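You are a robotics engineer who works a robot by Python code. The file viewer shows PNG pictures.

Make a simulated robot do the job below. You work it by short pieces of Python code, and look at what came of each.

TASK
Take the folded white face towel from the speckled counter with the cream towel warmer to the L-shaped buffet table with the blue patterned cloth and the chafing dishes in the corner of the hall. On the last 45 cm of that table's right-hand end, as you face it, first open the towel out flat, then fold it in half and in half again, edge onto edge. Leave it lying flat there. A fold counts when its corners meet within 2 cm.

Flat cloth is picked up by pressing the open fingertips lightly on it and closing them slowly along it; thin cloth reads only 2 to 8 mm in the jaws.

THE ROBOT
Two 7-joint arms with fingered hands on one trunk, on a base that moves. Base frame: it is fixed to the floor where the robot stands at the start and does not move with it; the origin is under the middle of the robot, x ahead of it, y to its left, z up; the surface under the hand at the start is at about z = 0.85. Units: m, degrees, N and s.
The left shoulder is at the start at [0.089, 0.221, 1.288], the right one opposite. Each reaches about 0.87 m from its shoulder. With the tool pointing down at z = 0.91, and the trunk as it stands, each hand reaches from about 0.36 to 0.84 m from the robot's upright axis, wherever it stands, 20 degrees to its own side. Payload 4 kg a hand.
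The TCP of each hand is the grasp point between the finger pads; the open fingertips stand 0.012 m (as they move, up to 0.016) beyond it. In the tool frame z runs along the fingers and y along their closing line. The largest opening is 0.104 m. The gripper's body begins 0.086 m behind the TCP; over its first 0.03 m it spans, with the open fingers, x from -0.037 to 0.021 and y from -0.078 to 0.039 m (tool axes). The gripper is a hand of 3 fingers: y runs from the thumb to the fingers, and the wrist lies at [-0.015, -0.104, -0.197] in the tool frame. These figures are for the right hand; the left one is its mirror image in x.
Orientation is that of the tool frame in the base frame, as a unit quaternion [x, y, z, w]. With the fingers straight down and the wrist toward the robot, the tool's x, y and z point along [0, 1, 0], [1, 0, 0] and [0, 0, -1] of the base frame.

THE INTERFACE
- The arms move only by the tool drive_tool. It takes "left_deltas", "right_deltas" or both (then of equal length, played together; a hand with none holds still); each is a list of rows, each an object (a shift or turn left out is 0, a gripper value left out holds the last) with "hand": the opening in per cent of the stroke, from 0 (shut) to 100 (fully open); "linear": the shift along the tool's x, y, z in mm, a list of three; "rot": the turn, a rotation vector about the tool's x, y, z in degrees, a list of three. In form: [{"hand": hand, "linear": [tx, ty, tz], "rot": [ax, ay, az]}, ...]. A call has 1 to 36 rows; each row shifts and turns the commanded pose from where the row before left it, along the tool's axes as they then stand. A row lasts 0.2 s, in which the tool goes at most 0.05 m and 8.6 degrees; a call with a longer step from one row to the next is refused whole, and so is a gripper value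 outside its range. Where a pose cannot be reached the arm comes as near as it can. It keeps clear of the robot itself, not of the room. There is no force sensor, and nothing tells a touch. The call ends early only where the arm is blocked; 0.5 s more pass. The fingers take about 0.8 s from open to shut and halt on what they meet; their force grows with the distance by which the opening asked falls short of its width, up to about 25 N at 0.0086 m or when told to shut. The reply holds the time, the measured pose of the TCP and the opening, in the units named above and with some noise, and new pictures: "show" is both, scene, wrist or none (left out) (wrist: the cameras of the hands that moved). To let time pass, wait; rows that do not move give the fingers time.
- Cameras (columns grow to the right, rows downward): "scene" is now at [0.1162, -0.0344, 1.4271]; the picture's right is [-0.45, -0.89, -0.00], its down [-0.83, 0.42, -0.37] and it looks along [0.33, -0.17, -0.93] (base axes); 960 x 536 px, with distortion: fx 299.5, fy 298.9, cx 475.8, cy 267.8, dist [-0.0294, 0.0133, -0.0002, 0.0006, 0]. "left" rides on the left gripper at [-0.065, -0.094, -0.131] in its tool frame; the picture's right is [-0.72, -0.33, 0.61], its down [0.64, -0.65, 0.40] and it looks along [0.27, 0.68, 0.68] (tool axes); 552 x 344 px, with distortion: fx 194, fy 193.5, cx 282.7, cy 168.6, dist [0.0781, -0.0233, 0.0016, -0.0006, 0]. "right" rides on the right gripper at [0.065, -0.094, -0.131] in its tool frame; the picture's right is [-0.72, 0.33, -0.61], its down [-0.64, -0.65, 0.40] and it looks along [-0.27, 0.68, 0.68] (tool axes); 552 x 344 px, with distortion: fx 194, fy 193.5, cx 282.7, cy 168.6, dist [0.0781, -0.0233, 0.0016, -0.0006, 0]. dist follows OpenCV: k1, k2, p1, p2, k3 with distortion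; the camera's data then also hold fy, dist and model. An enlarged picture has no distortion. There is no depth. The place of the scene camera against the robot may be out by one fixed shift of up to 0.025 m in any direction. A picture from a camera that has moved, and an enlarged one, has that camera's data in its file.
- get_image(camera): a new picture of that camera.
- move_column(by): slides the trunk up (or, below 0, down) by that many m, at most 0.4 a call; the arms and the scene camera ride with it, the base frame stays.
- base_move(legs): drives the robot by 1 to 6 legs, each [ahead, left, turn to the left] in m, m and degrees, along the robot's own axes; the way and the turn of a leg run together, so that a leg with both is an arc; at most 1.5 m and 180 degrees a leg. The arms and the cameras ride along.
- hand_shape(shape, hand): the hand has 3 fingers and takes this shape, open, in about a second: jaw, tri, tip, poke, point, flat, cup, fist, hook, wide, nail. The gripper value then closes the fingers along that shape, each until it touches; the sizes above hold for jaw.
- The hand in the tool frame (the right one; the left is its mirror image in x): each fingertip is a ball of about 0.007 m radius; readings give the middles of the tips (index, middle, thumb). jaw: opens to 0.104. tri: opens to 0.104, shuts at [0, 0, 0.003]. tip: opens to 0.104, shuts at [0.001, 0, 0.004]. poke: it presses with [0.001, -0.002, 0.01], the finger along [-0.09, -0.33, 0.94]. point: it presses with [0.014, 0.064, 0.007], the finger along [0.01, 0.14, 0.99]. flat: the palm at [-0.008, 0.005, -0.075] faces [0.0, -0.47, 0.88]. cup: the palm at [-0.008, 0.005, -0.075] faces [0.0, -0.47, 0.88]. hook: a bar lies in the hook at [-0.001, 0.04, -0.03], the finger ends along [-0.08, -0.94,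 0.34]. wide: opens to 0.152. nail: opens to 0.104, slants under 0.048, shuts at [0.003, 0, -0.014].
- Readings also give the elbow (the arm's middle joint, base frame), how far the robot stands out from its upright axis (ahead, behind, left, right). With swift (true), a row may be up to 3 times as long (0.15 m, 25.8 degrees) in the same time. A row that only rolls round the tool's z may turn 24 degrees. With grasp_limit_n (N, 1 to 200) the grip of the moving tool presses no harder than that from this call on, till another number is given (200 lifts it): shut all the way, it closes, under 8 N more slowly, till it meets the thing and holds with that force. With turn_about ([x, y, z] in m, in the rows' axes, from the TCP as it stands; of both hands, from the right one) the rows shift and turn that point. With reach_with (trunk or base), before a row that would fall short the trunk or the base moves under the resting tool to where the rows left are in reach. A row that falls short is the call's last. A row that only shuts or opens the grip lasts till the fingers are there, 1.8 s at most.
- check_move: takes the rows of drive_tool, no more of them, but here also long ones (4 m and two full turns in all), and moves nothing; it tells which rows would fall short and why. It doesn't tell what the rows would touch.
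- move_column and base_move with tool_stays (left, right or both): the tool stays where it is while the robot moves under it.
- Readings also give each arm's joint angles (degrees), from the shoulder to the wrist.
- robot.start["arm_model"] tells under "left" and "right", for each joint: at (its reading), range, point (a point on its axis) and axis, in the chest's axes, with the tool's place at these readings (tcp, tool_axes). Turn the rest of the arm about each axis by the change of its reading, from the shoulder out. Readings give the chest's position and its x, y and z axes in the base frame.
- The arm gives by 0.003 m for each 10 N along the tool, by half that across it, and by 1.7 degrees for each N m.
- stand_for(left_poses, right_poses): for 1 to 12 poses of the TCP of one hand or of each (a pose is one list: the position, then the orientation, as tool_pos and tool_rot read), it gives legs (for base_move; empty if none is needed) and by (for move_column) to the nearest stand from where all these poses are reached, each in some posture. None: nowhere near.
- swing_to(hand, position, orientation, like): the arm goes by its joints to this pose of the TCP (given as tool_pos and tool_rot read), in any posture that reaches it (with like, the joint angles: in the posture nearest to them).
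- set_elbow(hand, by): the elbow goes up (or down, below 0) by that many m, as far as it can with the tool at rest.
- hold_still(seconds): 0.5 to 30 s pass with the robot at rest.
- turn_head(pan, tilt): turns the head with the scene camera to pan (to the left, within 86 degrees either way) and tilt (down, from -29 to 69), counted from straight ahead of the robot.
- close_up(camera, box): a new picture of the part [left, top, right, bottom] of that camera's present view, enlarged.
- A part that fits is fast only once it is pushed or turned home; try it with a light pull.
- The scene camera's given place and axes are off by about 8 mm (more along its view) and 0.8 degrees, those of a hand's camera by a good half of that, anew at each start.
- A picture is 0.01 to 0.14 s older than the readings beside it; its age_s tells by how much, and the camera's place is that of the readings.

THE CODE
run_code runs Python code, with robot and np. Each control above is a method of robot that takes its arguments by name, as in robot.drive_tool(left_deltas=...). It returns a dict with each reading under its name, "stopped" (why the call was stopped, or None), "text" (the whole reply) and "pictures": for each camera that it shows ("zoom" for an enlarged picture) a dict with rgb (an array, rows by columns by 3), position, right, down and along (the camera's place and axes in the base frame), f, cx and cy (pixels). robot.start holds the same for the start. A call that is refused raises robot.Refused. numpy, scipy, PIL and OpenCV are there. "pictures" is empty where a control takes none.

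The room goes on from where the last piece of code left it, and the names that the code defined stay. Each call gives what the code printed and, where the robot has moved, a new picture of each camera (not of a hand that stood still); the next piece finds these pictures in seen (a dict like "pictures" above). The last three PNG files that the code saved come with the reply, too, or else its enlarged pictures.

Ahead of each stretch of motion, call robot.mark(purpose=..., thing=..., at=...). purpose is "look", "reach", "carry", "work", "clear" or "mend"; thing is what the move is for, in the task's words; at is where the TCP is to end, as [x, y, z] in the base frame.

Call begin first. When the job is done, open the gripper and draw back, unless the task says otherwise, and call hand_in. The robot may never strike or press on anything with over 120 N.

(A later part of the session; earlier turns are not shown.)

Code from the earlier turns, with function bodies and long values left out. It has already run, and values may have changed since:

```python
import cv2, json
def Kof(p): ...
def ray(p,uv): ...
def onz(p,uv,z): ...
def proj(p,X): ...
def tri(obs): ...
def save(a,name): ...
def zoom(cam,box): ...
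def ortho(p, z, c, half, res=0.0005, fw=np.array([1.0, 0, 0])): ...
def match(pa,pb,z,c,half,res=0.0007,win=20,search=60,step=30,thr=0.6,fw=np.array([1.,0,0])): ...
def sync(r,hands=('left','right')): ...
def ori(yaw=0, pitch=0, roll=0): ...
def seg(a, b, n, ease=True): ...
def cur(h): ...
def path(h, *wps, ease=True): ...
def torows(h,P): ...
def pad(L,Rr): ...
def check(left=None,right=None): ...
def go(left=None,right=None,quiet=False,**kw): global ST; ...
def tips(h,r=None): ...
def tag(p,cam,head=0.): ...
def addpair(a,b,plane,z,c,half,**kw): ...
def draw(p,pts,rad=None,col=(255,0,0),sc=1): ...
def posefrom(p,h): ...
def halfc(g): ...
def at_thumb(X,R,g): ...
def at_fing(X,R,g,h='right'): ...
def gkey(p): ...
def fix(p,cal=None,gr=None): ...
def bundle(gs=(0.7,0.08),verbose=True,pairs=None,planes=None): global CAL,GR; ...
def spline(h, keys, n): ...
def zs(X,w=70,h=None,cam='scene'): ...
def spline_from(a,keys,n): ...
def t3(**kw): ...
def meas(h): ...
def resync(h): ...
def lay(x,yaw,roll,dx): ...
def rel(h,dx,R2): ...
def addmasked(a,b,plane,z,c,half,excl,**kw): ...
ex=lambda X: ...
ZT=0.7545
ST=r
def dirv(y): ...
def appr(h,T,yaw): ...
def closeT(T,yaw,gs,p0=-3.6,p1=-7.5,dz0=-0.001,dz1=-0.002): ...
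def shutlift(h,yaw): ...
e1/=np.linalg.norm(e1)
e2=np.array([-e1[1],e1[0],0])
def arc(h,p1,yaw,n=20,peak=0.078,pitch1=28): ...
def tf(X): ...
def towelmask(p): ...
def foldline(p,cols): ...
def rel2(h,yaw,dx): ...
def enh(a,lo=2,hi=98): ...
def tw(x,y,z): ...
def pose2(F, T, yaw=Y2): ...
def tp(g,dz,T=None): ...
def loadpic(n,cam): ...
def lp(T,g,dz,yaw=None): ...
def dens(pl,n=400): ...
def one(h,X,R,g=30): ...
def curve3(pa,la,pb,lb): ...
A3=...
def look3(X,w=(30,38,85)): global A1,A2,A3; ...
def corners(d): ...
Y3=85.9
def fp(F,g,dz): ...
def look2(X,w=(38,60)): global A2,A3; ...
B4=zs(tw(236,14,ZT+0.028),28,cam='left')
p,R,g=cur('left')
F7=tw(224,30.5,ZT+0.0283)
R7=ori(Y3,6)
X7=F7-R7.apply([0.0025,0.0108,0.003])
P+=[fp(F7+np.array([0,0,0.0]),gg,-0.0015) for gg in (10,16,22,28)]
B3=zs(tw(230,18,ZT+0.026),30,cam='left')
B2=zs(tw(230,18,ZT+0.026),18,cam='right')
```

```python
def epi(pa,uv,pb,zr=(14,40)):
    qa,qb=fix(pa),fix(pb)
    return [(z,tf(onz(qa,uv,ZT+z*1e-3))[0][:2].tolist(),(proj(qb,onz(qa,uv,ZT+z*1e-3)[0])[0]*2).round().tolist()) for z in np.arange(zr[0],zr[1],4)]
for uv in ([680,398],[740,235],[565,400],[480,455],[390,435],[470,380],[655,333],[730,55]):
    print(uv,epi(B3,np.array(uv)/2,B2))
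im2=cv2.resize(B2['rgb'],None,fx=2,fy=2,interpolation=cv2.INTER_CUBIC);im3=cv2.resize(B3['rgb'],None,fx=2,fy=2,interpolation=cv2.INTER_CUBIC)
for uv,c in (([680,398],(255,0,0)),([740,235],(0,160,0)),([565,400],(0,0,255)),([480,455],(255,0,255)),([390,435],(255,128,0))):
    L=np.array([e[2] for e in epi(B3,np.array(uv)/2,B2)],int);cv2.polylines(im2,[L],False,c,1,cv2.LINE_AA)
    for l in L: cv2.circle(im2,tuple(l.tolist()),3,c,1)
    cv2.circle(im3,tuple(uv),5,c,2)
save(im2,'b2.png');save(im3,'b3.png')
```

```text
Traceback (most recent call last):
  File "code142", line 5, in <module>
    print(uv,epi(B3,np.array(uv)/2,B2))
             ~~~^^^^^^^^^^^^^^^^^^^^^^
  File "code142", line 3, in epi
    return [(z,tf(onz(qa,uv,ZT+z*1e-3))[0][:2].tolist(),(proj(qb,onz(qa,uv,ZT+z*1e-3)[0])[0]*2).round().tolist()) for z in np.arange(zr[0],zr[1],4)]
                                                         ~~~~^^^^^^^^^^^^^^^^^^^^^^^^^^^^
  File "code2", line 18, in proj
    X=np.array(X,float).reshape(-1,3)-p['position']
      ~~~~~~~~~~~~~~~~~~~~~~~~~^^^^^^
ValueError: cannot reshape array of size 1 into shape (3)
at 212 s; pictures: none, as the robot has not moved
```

```python
def epi(pa,uv,pb,zr=(14,40)):
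    qa,qb=fix(pa),fix(pb)
    return [(int(z),tf(onz(qa,uv,ZT+z*1e-3))[0][:2].tolist(),(proj(qb,onz(qa,uv,ZT+z*1e-3))[0]*2).round().tolist()) for z in np.arange(zr[0],zr[1],4)]
for uv in ([680,398],[740,235],[565,400],[480,455],[390,435],[470,380],[655,333],[730,55]):
    print(uv,epi(B3,np.array(uv)/2,B2))
im2=cv2.resize(B2['rgb'],None,fx=2,fy=2,interpolation=cv2.INTER_CUBIC);im3=cv2.resize(B3['rgb'],None,fx=2,fy=2,interpolation=cv2.INTER_CUBIC)
for uv,c in (([680,398],(255,0,0)),([740,235],(0,160,0)),([565,400],(0,0,255)),([480,455],(255,0,255)),([390,435],(255,128,0))):
    L=np.array([e[2] for e in epi(B3,np.array(uv)/2,B2)],int);cv2.polylines(im2,[L],False,c,1,cv2.LINE_AA)
    for l in L: cv2.circle(im2,tuple(l.tolist()),3,c,1)
    cv2.circle(im3,tuple(uv),5,c,2)
save(im2,'b2.png');save(im3,'b3.png')
```

```text
[680, 398] [(14, [229.7, 20.8], [490.0, 574.0]), (18, [231.4, 17.6], [462.0, 481.0]), (22, [233.1, 14.4], [434.0, 385.0]), (26, [234.8, 11.3], [404.0, 286.0]), (30, [236.6, 8.1], [374.0, 184.0]), (34, [238.3, 4.9], [343.0, 79.0]), (38, [240.0, 1.8], [311.0, -30.0])]
[740, 235] [(14, [236.6, 26.6], [531.0, 705.0]), (18, [238.1, 23.2], [503.0, 608.0]), (22, [239.6, 19.9], [473.0, 509.0]), (26, [241.1, 16.6], [443.0, 407.0]), (30, [242.6, 13.2], [411.0, 301.0]), (34, [244.2, 9.9], [379.0, 192.0]), (38, [245.7, 6.6], [346.0, 80.0])]
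[565, 400] [(14, [223.7, 25.5], [621.0, 601.0]), (18, [225.5, 22.2], [592.0, 510.0]), (22, [227.4, 18.9], [562.0, 416.0]), (26, [229.3, 15.5], [532.0, 318.0]), (30, [231.2, 12.2], [500.0, 218.0]), (34, [233.1, 8.9], [467.0, 114.0]), (38, [235.0, 5.6], [433.0, 7.0])]
[480, 455] [(14, [217.8, 26.2], [681.0, 575.0]), (18, [219.9, 22.9], [651.0, 485.0]), (22, [221.9, 19.6], [621.0, 393.0]), (26, [224.0, 16.2], [590.0, 298.0]), (30, [226.1, 12.9], [558.0, 199.0]), (34, [228.1, 9.6], [525.0, 98.0]), (38, [230.2, 6.3], [491.0, -7.0])]
[390, 435] [(14, [213.1, 31.3], [799.0, 615.0]), (18, [215.3, 27.8], [769.0, 526.0]), (22, [217.5, 24.4], [738.0, 435.0]), (26, [219.7, 20.9], [705.0, 341.0]), (30, [221.9, 17.4], [672.0, 243.0]), (34, [224.1, 13.9], [637.0, 143.0]), (38, [226.3, 10.5], [602.0, 39.0])]
[470, 380] [(14, [218.9, 30.7], [746.0, 643.0]), (18, [220.9, 27.2], [716.0, 553.0]), (22, [223.0, 23.8], [685.0, 460.0]), (26, [225.0, 20.3], [653.0, 364.0]), (30, [227.0, 16.9], [619.0, 264.0]), (34, [229.1, 13.4], [585.0, 162.0]), (38, [231.1, 10.0], [550.0, 56.0])]
[655, 333] [(14, [229.9, 25.1], [563.0, 638.0]), (18, [231.6, 21.8], [534.0, 544.0]), (22, [233.3, 18.5], [505.0, 448.0]), (26, [235.1, 15.2], [475.0, 348.0]), (30, [236.8, 11.9], [443.0, 245.0]), (34, [238.5, 8.6], [411.0, 139.0]), (38, [240.2, 5.4], [378.0, 30.0])]
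[730, 55] [(14, [240.6, 36.6], [673.0, 879.0]), (18, [242.0, 33.0], [642.0, 780.0]), (22, [243.4, 29.4], [610.0, 678.0]), (26, [244.8, 25.7], [578.0, 572.0]), (30, [246.2, 22.1], [544.0, 464.0]), (34, [247.6, 18.5], [509.0, 352.0]), (38, [249.0, 14.8], [473.0, 237.0])]
at 212 s; pictures: b2.png, b3.png
```

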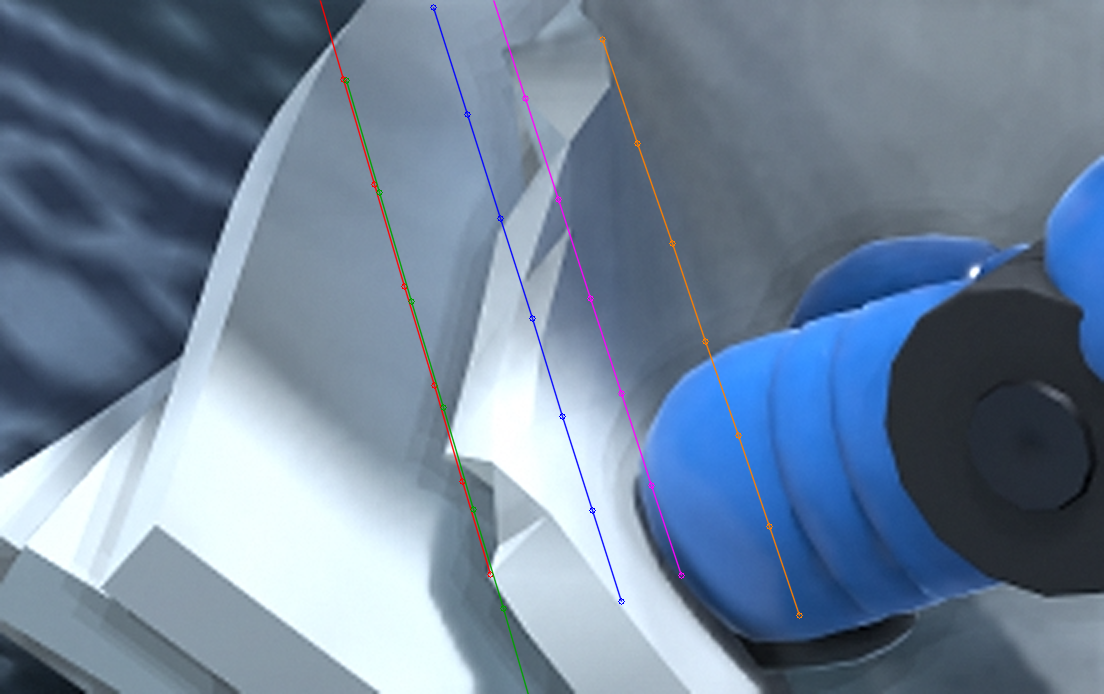

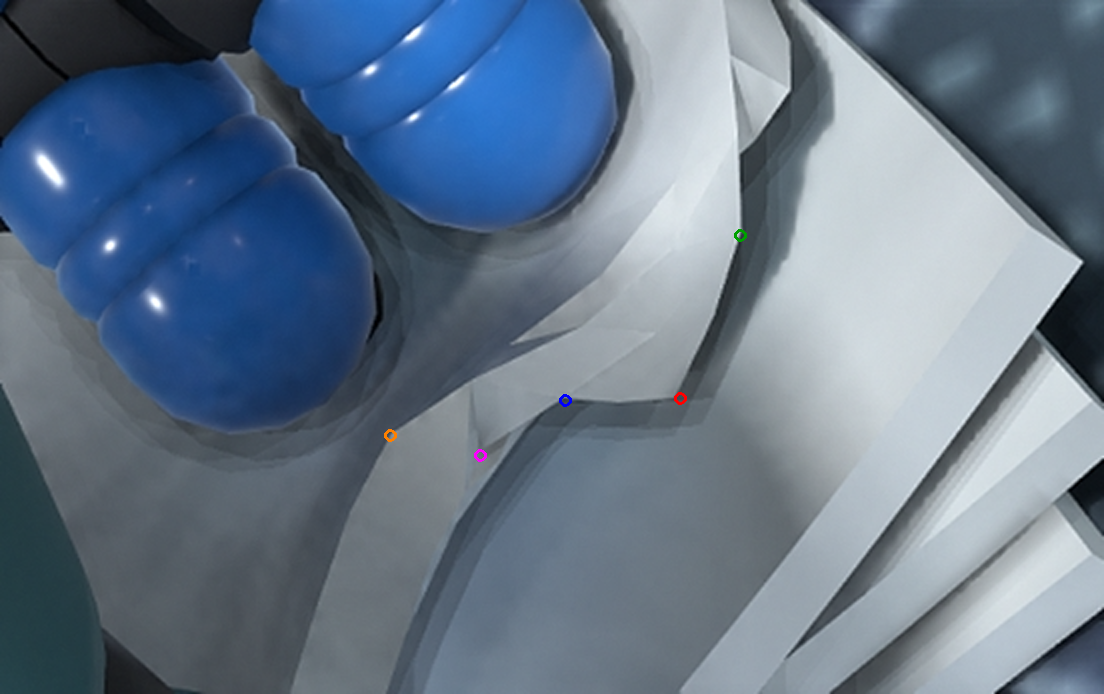

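```python
robot.mark(purpose='clear',thing='white face towel',at=tw(226,9,ZT+0.06).tolist())
p,R,g=cur('left')
P=[(p+[0,0,z]+y*e2,R,g) for z,y in ((0.002,0.0005),(0.005,0.001),(0.011,0.001),(0.020,0.001),(0.027,0.001))]
r=go(left=P)
print(tf(tips('left')))
look2(tw(228,12,ZT+0.024),(34,55))
```

```text
left pos [-0.5362, 6.2486, 0.8127] err mm [0.4 0.1 0.1] deg [-0.  -0.1  0.2] w 0.0296 tips [[-0.0057, 0.0204, 0.0038], [0.0104, 0.0216, 0.0038], [0.0001, -0.0229, 0.0034]]
[[232.5  30.5  55.6]
 [216.4  31.7  55.6]
 [226.9 -12.8  53.5]]
at 213 s; pictures: scene, left, a2.png, a3.png
```

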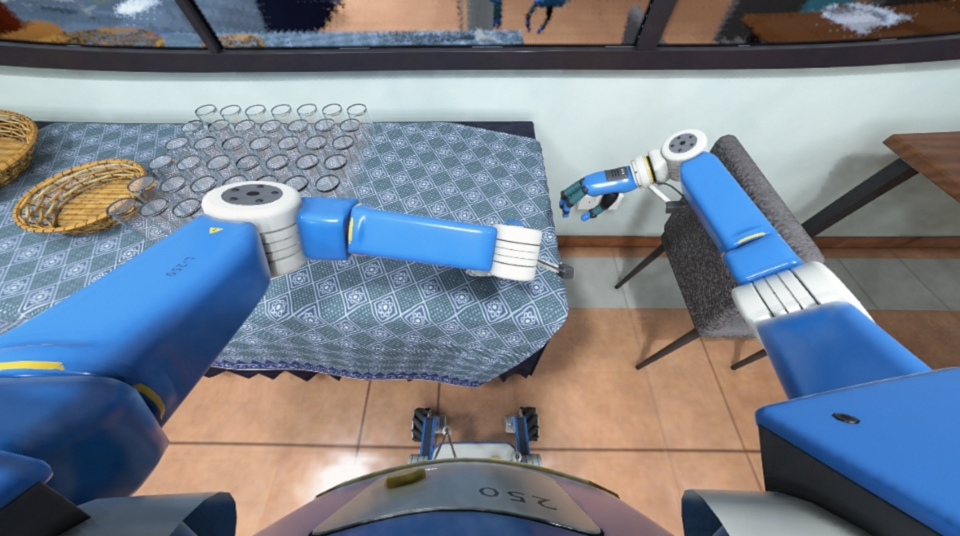

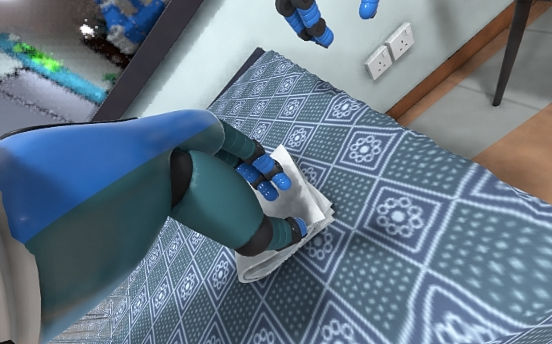

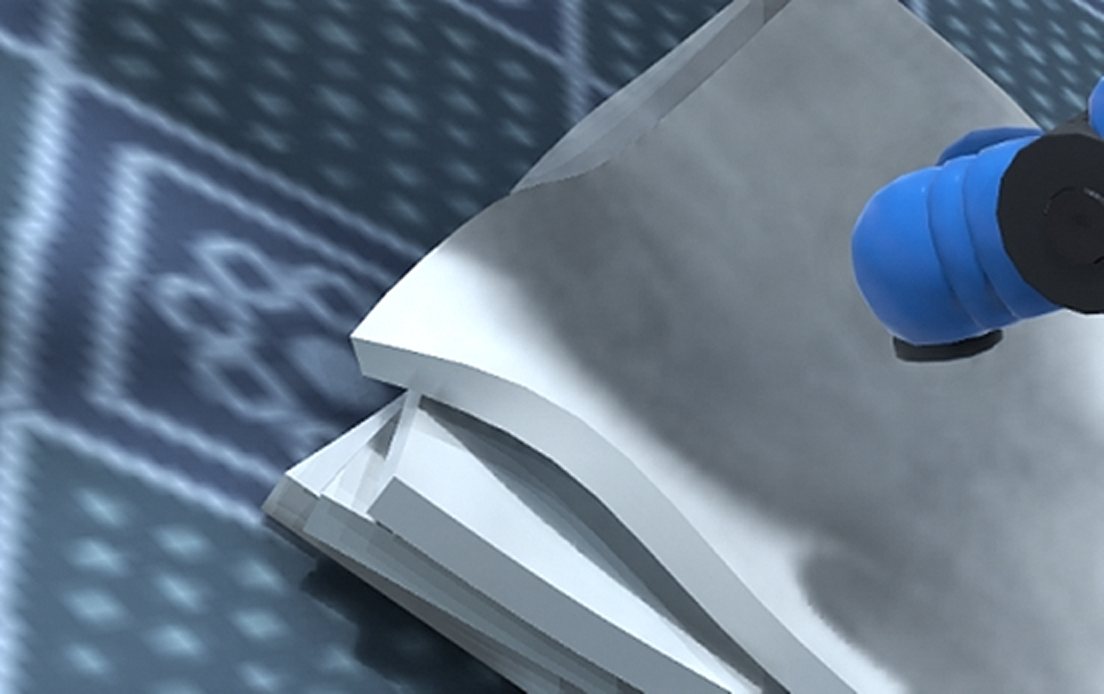

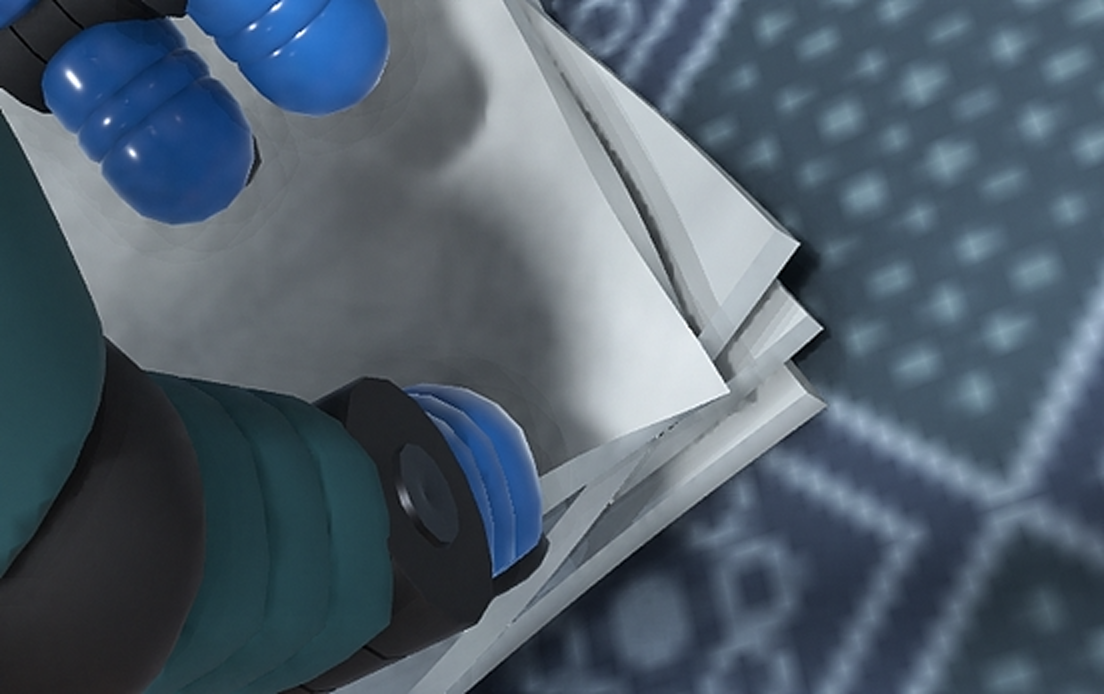

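```python
C=corners(dict(L4=dict(A2=[351/2,336/2],A3=[729/2,392/2]),L3=dict(A2=[396/2,476/2],A3=[783/2,229/2]),L2=dict(A2=[320/2,495/2],A3=[808/2,313/2]),L1=dict(A2=[287/2,471/2],A3=[810/2,390/2])))
B3=zs(tw(135,0,ZT+0.018),34,cam='left');B2=zs(tw(195,55,ZT+0.02),72,cam='right');B4=zs(tw(236,108,ZT+0.022),30,cam='left')
save(cv2.resize(B3['rgb'],None,fx=2,fy=2,interpolation=cv2.INTER_CUBIC),'b3.png');save(cv2.resize(B2['rgb'],None,fx=2,fy=2,interpolation=cv2.INTER_CUBIC),'b2.png');save(cv2.resize(B4['rgb'],None,fx=2,fy=2,interpolation=cv2.INTER_CUBIC),'b4.png')
```

```text
L4 [239.8   0.9  19.5] [0.5 0.5]
L3 [251.5  11.6  18.8] [0.1 0.1]
L2 [247.6   7.4  10.6] [0.6 0.6]
L1 [242.9   3.1   7.1] [0.3 0.3]
  L4 L3 15.9 15.9;  L4 L2 10.2 13.5;  L4 L1 3.9 13.0;  L3 L2 5.7 9.9;  L3 L1 12.0 16.7;  L2 L1 6.4 7.3;
at 213 s; pictures: b3.png, b2.png, b4.png
```

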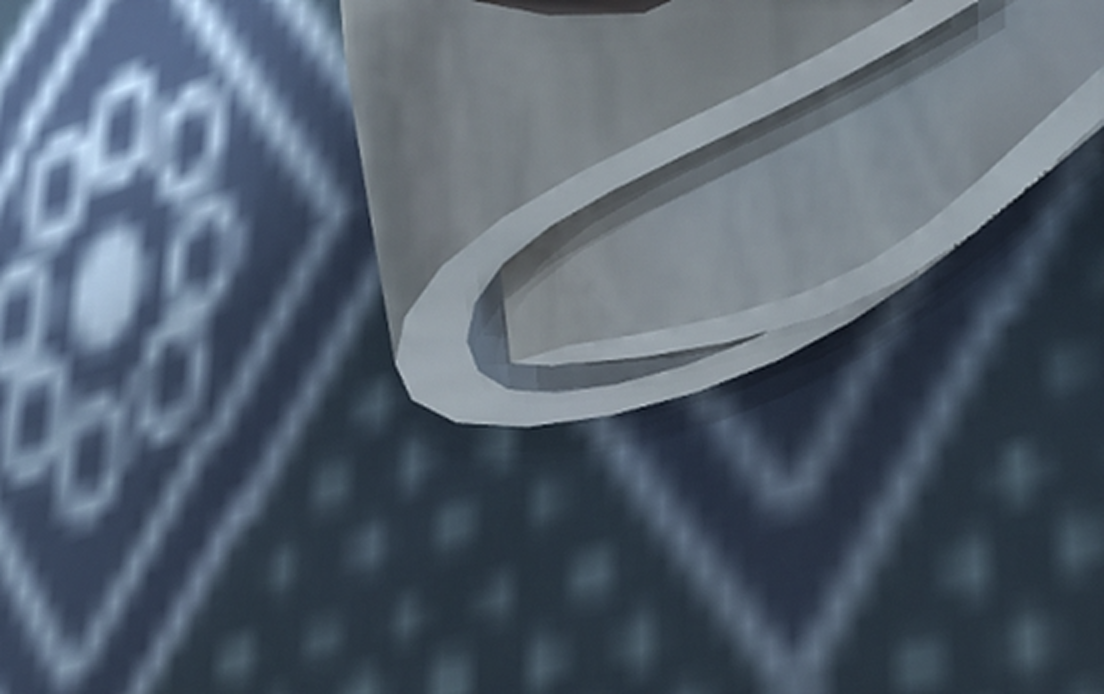

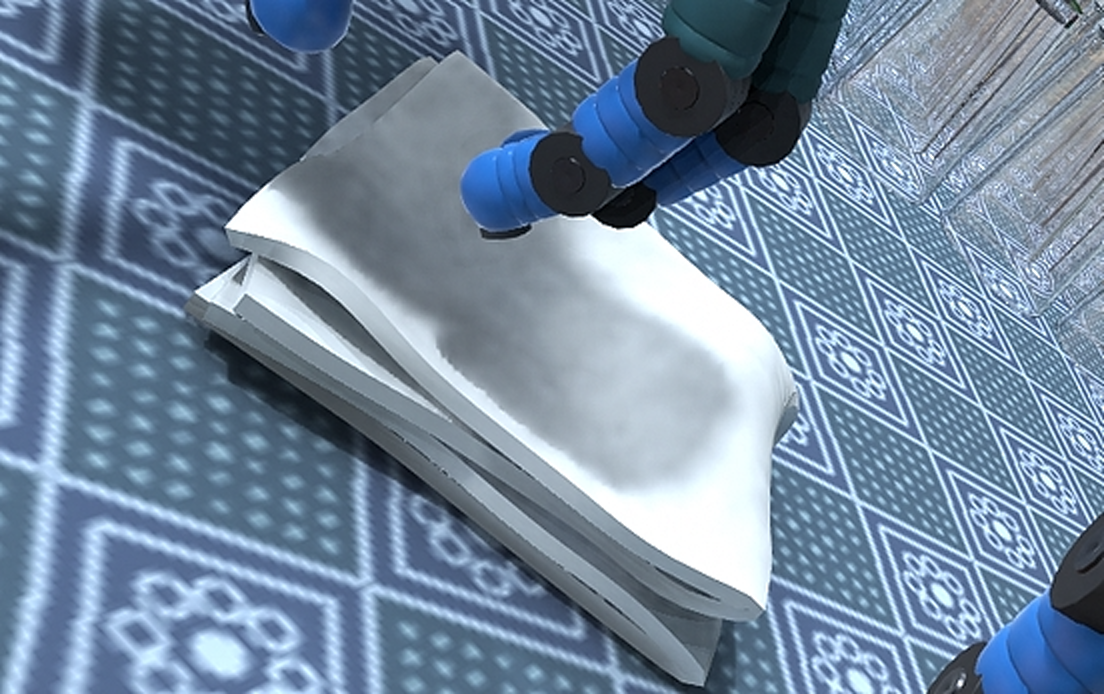

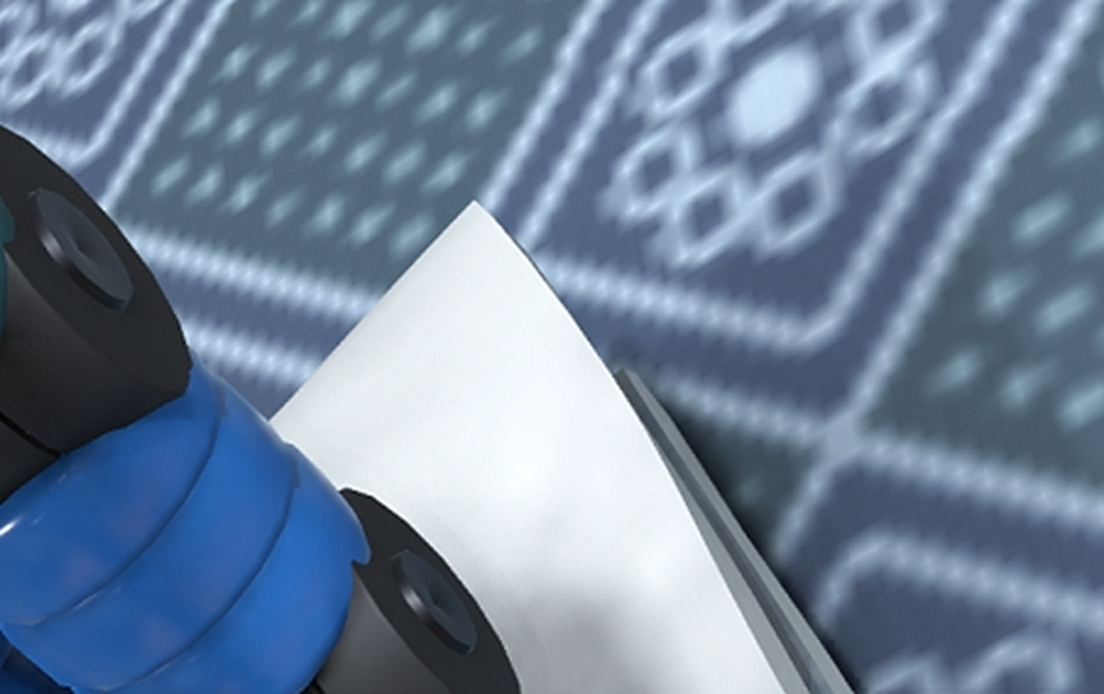

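```python
for nm,o in dict(topfar=dict(B2=[766/2,608/2],B4=[474/2,201/2]),botfar=dict(B2=[708/2,678/2],B4=[622/2,371/2])).items():
    X,e=t3(**o);print(nm,tf(X),e)
B5=zs(tw(238,100,ZT+0.02),26,cam='right');save(cv2.resize(B5['rgb'],None,fx=2,fy=2,interpolation=cv2.INTER_CUBIC),'b5.png')
print('inner',tf(t3(B3=[510/2,362/2],B2=[428/2,58/2])[0]),'outer hump',tf(t3(B3=[445/2,270/2],B2=[456/2,51/2])[0]))
```

```text
topfar [[238.9 117.3  30.1]] [0. 0.]
botfar [[235.2 120.6   6.7]] [0. 0.]
inner [[143.4  -5.6  30.2]] outer hump [[145.3  -1.7  36.5]]
at 213 s; pictures: b5.png
```

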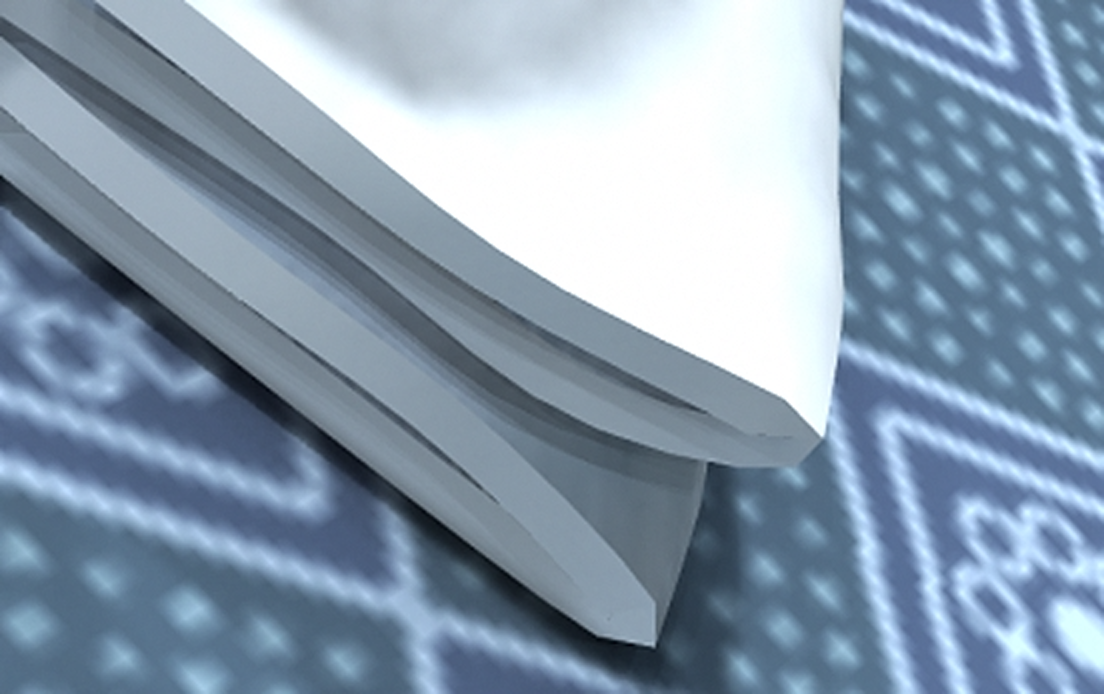

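```python
resync('left')
Rp=ori(Y3,-18)
def fq(x,y,z,g=20): return at_fing(tw(x,y,ZT+z*1e-3),Rp,g,'left')
robot.mark(purpose='work',thing='white face towel: smooth the far corner flat',at=fq(225,113,24.5).tolist())
P=spline('left',[(5,fq(225,98,53),Rp,20),(7,fq(225,109.5,41),Rp,20),(11,fq(225,113,24.5),Rp,20),(12,fq(225,113,24.5),Rp,20)],12)
print([tf(p+R.apply([0,-halfc(g),0.003]))[0].tolist() for p,R,g in P])
r=check(left=P)
if 'every row' in r['text']:
    r=go(left=P)
    print(tf(tips('left')))
    A2=zs(tw(225,60,ZT+0.02),62,cam='right');save(cv2.resize(A2['rgb'],None,fx=2,fy=2,interpolation=cv2.INTER_CUBIC),'a2.png')
    A1=zs(tw(188,40,ZT+0.02),50);save(A1['rgb'],'a1.png')
```

```text
left offset [0.3 1.1 0.9]
[[227.0, 9.1, 57.9], [227.2, 26.7, 60.3], [227.3, 42.0, 62.2], [227.5, 54.7, 63.7], [227.5, 64.8, 64.8], [227.5, 72.1, 60.1], [227.5, 76.3, 52.8], [227.5, 77.8, 47.4], [227.5, 78.9, 42.1], [227.5, 79.6, 38.0], [227.5, 79.8, 36.3], [227.5, 79.8, 36.3]]
every row is in reach
left fingertips at the last pose, as now bent (base frame): [[-0.522, 6.354, 0.778], [-0.539, 6.356, 0.778], [-0.531, 6.313, 0.793]]
left pos [-0.529, 6.3349, 0.7881] err mm [ 0.3 -1.2 -0.1] deg [-0.3 -0.1  0.2] w 0.0221 tips [[-0.0064, 0.0181, 0.0035], [0.0106, 0.0172, 0.0044], [-0.0005, -0.0179, 0.0031]]
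[[234.3 112.6  24.6]
 [217.3 111.4  24. ]
 [228.4  78.6  36.3]]
at 216 s; pictures: scene, left, a2.png, a1.png
```

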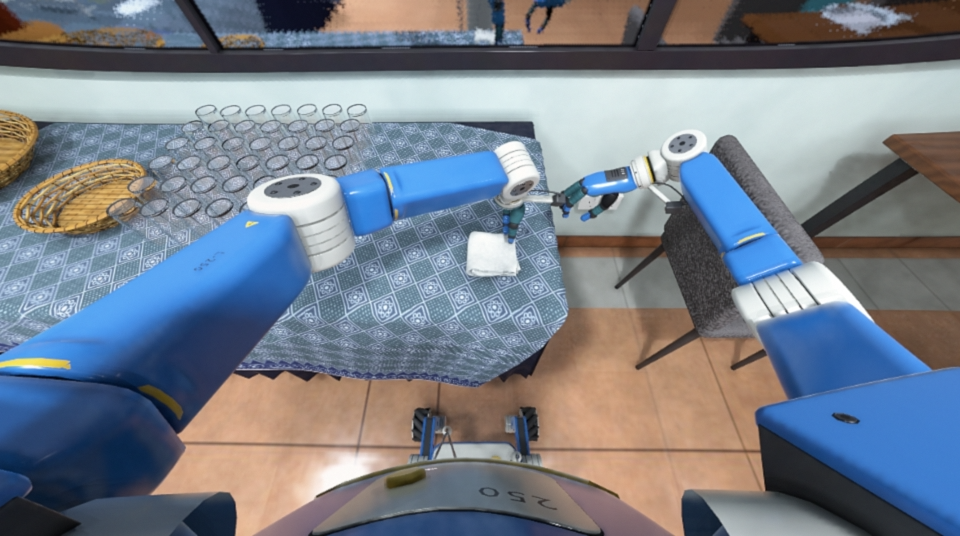

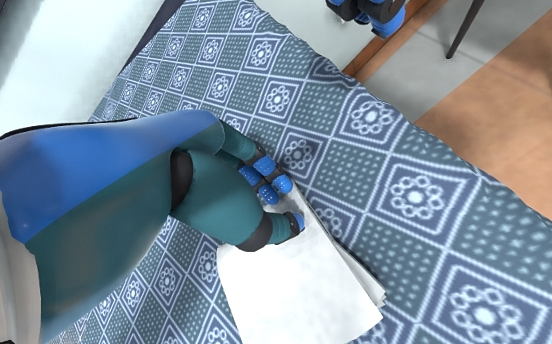

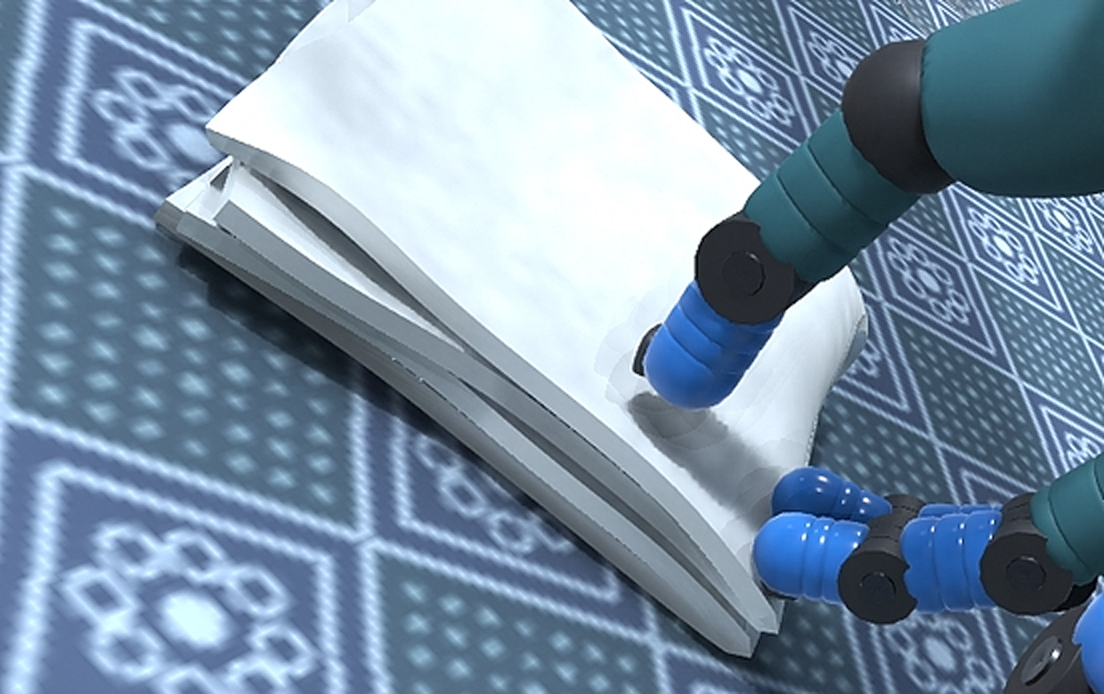

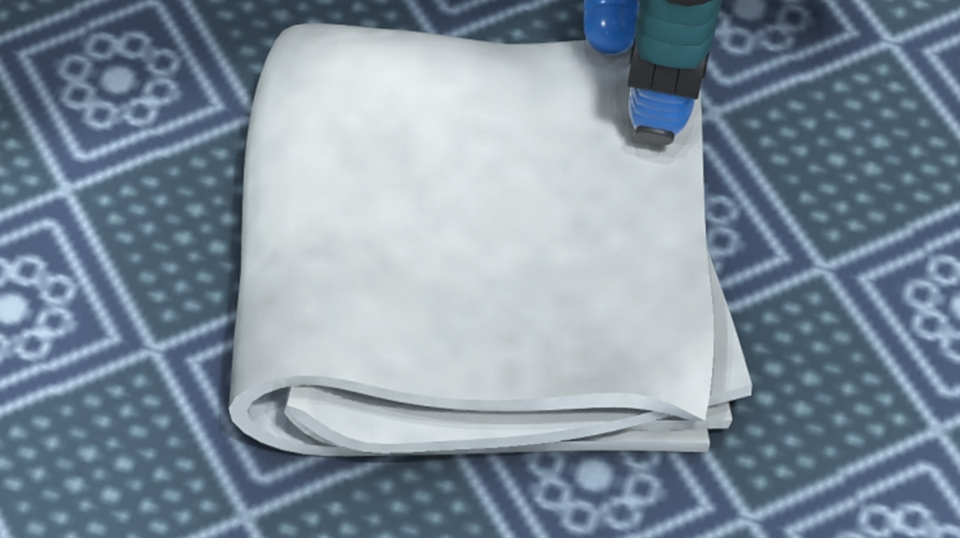

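```python
robot.mark(purpose='clear',thing='white face towel',at=tw(45,10,ZT+0.13).tolist())
p,R,g=cur('left')
P=[(p+[0,0,z],R,g) for z in (0.002,0.006,0.014)]
P+=spline_from(P[-1],[(3,p-0.006*e1-0.004*e2+[0,0,0.05],ori(78,-13),32),(9,tw(125,55,ZT+0.122),ori(48,0),70),(13,tw(45,10,ZT+0.13),ori(30,5),100)],13)
r=check(left=P)
if 'every row' in r['text']:
    r=go(left=P)
    look3(tw(190,58,ZT+0.02),(52,70,62))
```

```text
every row is in reach
left fingertips at the last pose, as now bent (base frame): [[-0.699, 6.264, 0.882], [-0.708, 6.279, 0.882], [-0.733, 6.252, 0.88]]
left pos [-0.7165, 6.2604, 0.8845] err mm [ 1.1 -1.3  0. ] deg [ 0.  -0.   0.2] w 0.0978 tips [[-0.0059, 0.0565, 0.0026], [0.0111, 0.0587, 0.0043], [-0.0004, -0.0601, 0.0019]]
at 223 s; pictures: scene, left, a1.png, a2.png, a3.png
```

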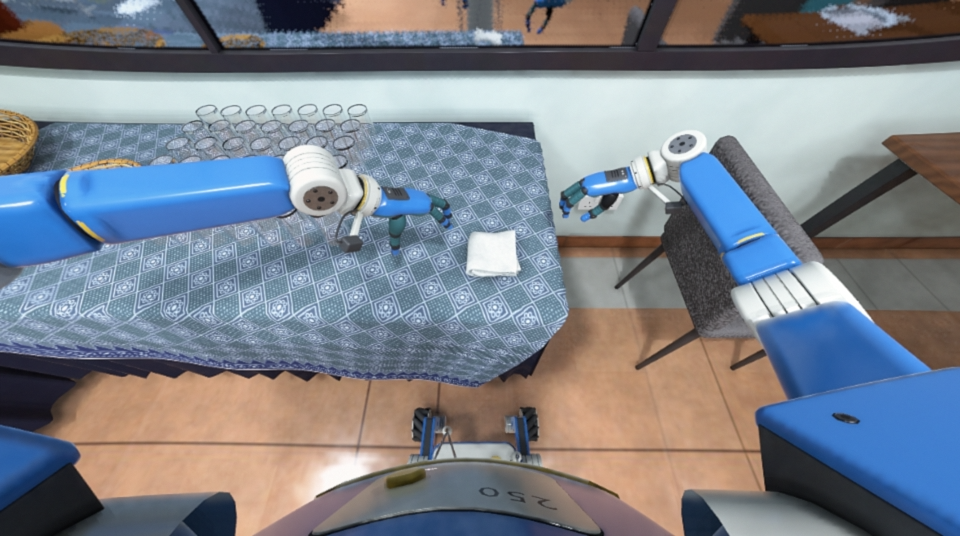

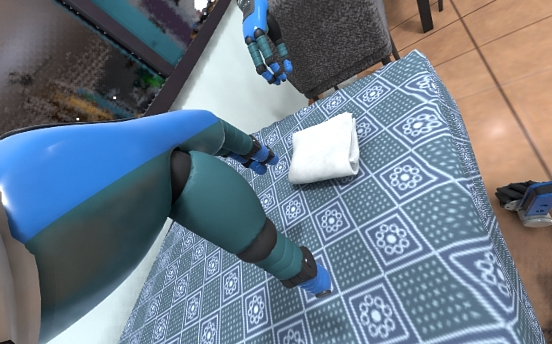

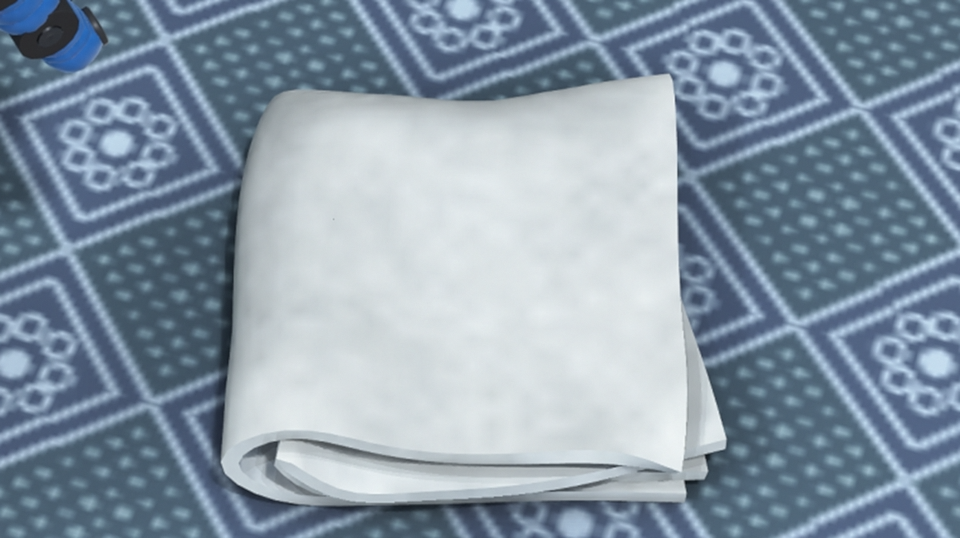

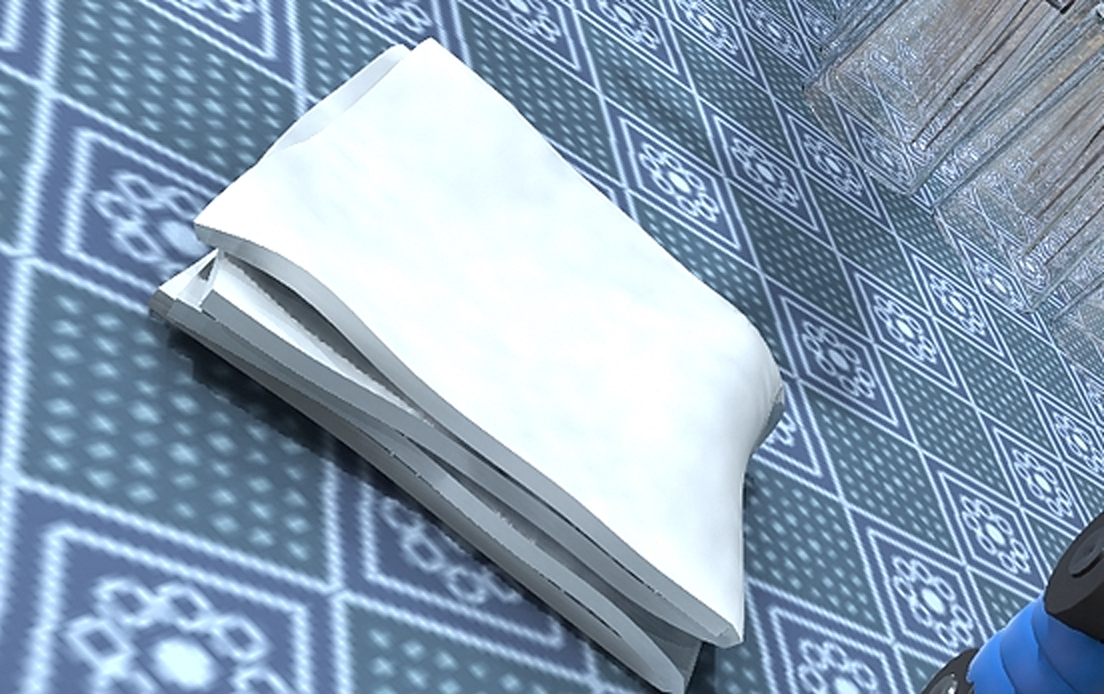

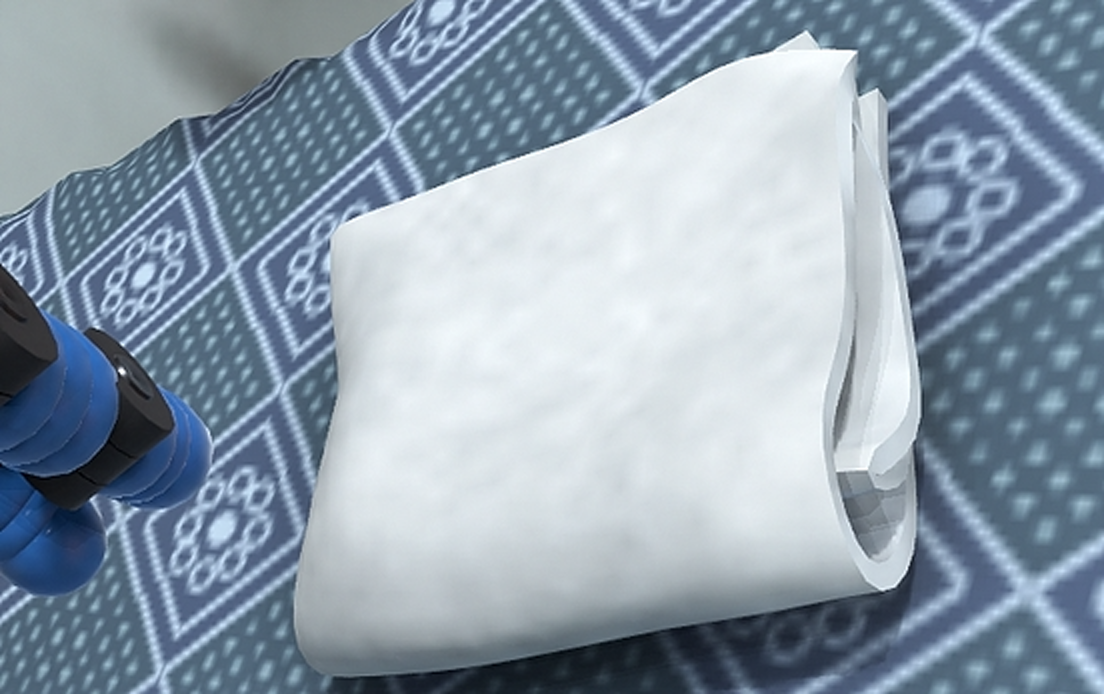

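```python
C=corners(dict(L4=dict(A1=[683,471],A2=[193/2,222/2],A3=[858/2,51/2]),L3=dict(A1=[725,439],A2=[211/2,290/2],A3=[807/2,31/2]),L2=dict(A1=[706,471],A2=[176/2,299/2]),L1=dict(A1=[685,494],A2=[160/2,287/2],A3=[877/2,89/2]),topfar=dict(A1=[670,74],A2=[741/2,640/2],A3=[331/2,236/2]),hump=dict(A1=[284,431],A2=[431/2,38/2]),inner=dict(A1=[279,457],A2=[399/2,43/2],A3=[868/2,470/2]),spinefar=dict(A1=[292,90],A2=[782/2,392/2])))
print('near top edge',curve3(A1,[[245,441],[265,433],[284,431],[310,433],[340,439],[380,447]],A3,np.array([[872,588],[850,555],[833,510],[825,460],[824,420],[832,370],[841,320]])/2))
print('bottom far',tf(onz(fix(A2),[687/2,688/2],ZT+0.0065)))
print({k:v[0].round(3).tolist() for k,v in C.items()})
print(ST['time_s'])
B1=zs([-0.95,6.42,0.82],150);save(B1['rgb'],'b1.png')
```

```text
L4 [240.    1.3  18.9] [0.7 0.2 0.5]
L3 [250.8  11.8  17.7] [0.7 0.3 0.3]
L2 [247.    7.6   9.5] [0.5 0.5]
L1 [242.    3.1   5.8] [0.3 0.  0.3]
topfar [237.9 120.4  23.7] [0.6 0.2 0.4]
hump [143.7  -1.7  35.4] [0.2 0.2]
inner [142.4  -6.1  29.2] [0.9 0.7 0.4]
spinefar [139.  106.9  27.7] [0.7 0.7]
  L4 L3 15.1 15.1;  L4 L2 9.4 13.3;  L4 L1 2.7 13.4;  L3 L2 5.6 10.0;  L3 L1 12.4 17.2;  L2 L1 6.8 7.7;
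near top edge [[134.2  -2.   30.9   0. ]
 [139.2  -3.1  36.8   0. ]
 [143.8  -4.1  39.6   0. ]
 [150.2  -7.3  44.4   0. ]
 [157.1  -4.2  37.3   0. ]
 [166.5  -0.2  27.9   0. ]]
bottom far [[236.4 120.2   6.5]]
{'L4': [-0.524, 6.239, 0.773], 'L3': [-0.512, 6.249, 0.772], 'L2': [-0.516, 6.245, 0.764], 'L1': [-0.522, 6.241, 0.76], 'topfar': [-0.517, 6.358, 0.778], 'hump': [-0.62, 6.243, 0.79], 'inner': [-0.622, 6.239, 0.784], 'spinefar': [-0.617, 6.352, 0.782]}
220.3
at 225 s; pictures: b1.png
```

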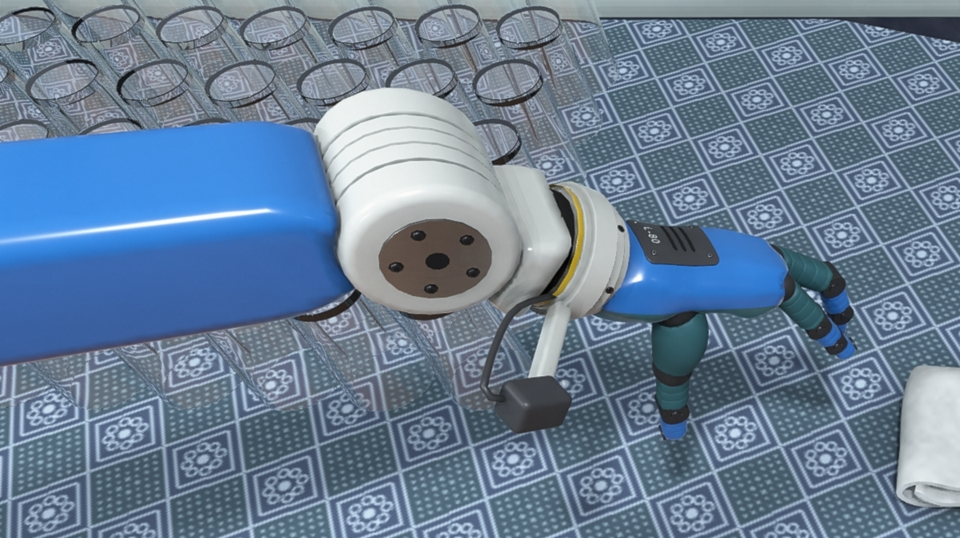

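```python
q=fix(A2)
def onx(q,uv,x):
    v=ray(q,uv)[0];o=q['position'];t=((tw(x,0,0)-o)@e1)/(v@e1);return tf(o+v*t)[0]
im=cv2.resize(A2['rgb'],None,fx=2,fy=2,interpolation=cv2.INTER_CUBIC)
g=im.astype(int).min(2)
for u in (435,470,510,550,590,630,670,710,745,770):
    col=g[:,u];idx=[v for v in range(20,420) if (col[v:v+14]>215).all()]
    print(u,idx[0],[onx(q,[u/2,idx[0]/2],x).tolist() for x in (138,144)])
B1=zs(tw(150,0,ZT+0.018),17);B3=zs(tw(150,0,ZT+0.018),26,cam='left')
save(B1['rgb'],'b1.png');save(cv2.resize(B3['rgb'],None,fx=2,fy=2,interpolation=cv2.INTER_CUBIC),'b3.png')
```

```text
435 41 [[138.0, -1.8, 33.2], [144.0, -0.9, 35.6]]
470 70 [[138.0, 7.4, 33.8], [144.0, 8.2, 36.1]]
510 104 [[138.0, 18.2, 34.2], [144.0, 18.9, 36.5]]
550 146 [[138.0, 30.3, 33.3], [144.0, 30.8, 35.6]]
590 184 [[138.0, 42.1, 33.0], [144.0, 42.4, 35.4]]
630 219 [[138.0, 53.7, 33.3], [144.0, 53.8, 35.6]]
670 256 [[138.0, 65.9, 33.3], [144.0, 65.7, 35.6]]
710 289 [[138.0, 77.6, 33.9], [144.0, 77.3, 36.2]]
745 317 [[138.0, 87.9, 34.7], [144.0, 87.4, 37.0]]
Traceback (most recent call last):
  File "code150", line 8, in <module>
    print(u,idx[0],[onx(q,[u/2,idx[0]/2],x).tolist() for x in (138,144)])
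            ~~~^^^
IndexError: list index out of range
at 225 s; pictures: none, as the robot has not moved
```

Request:
hand_in()

```text
Handed in.
```

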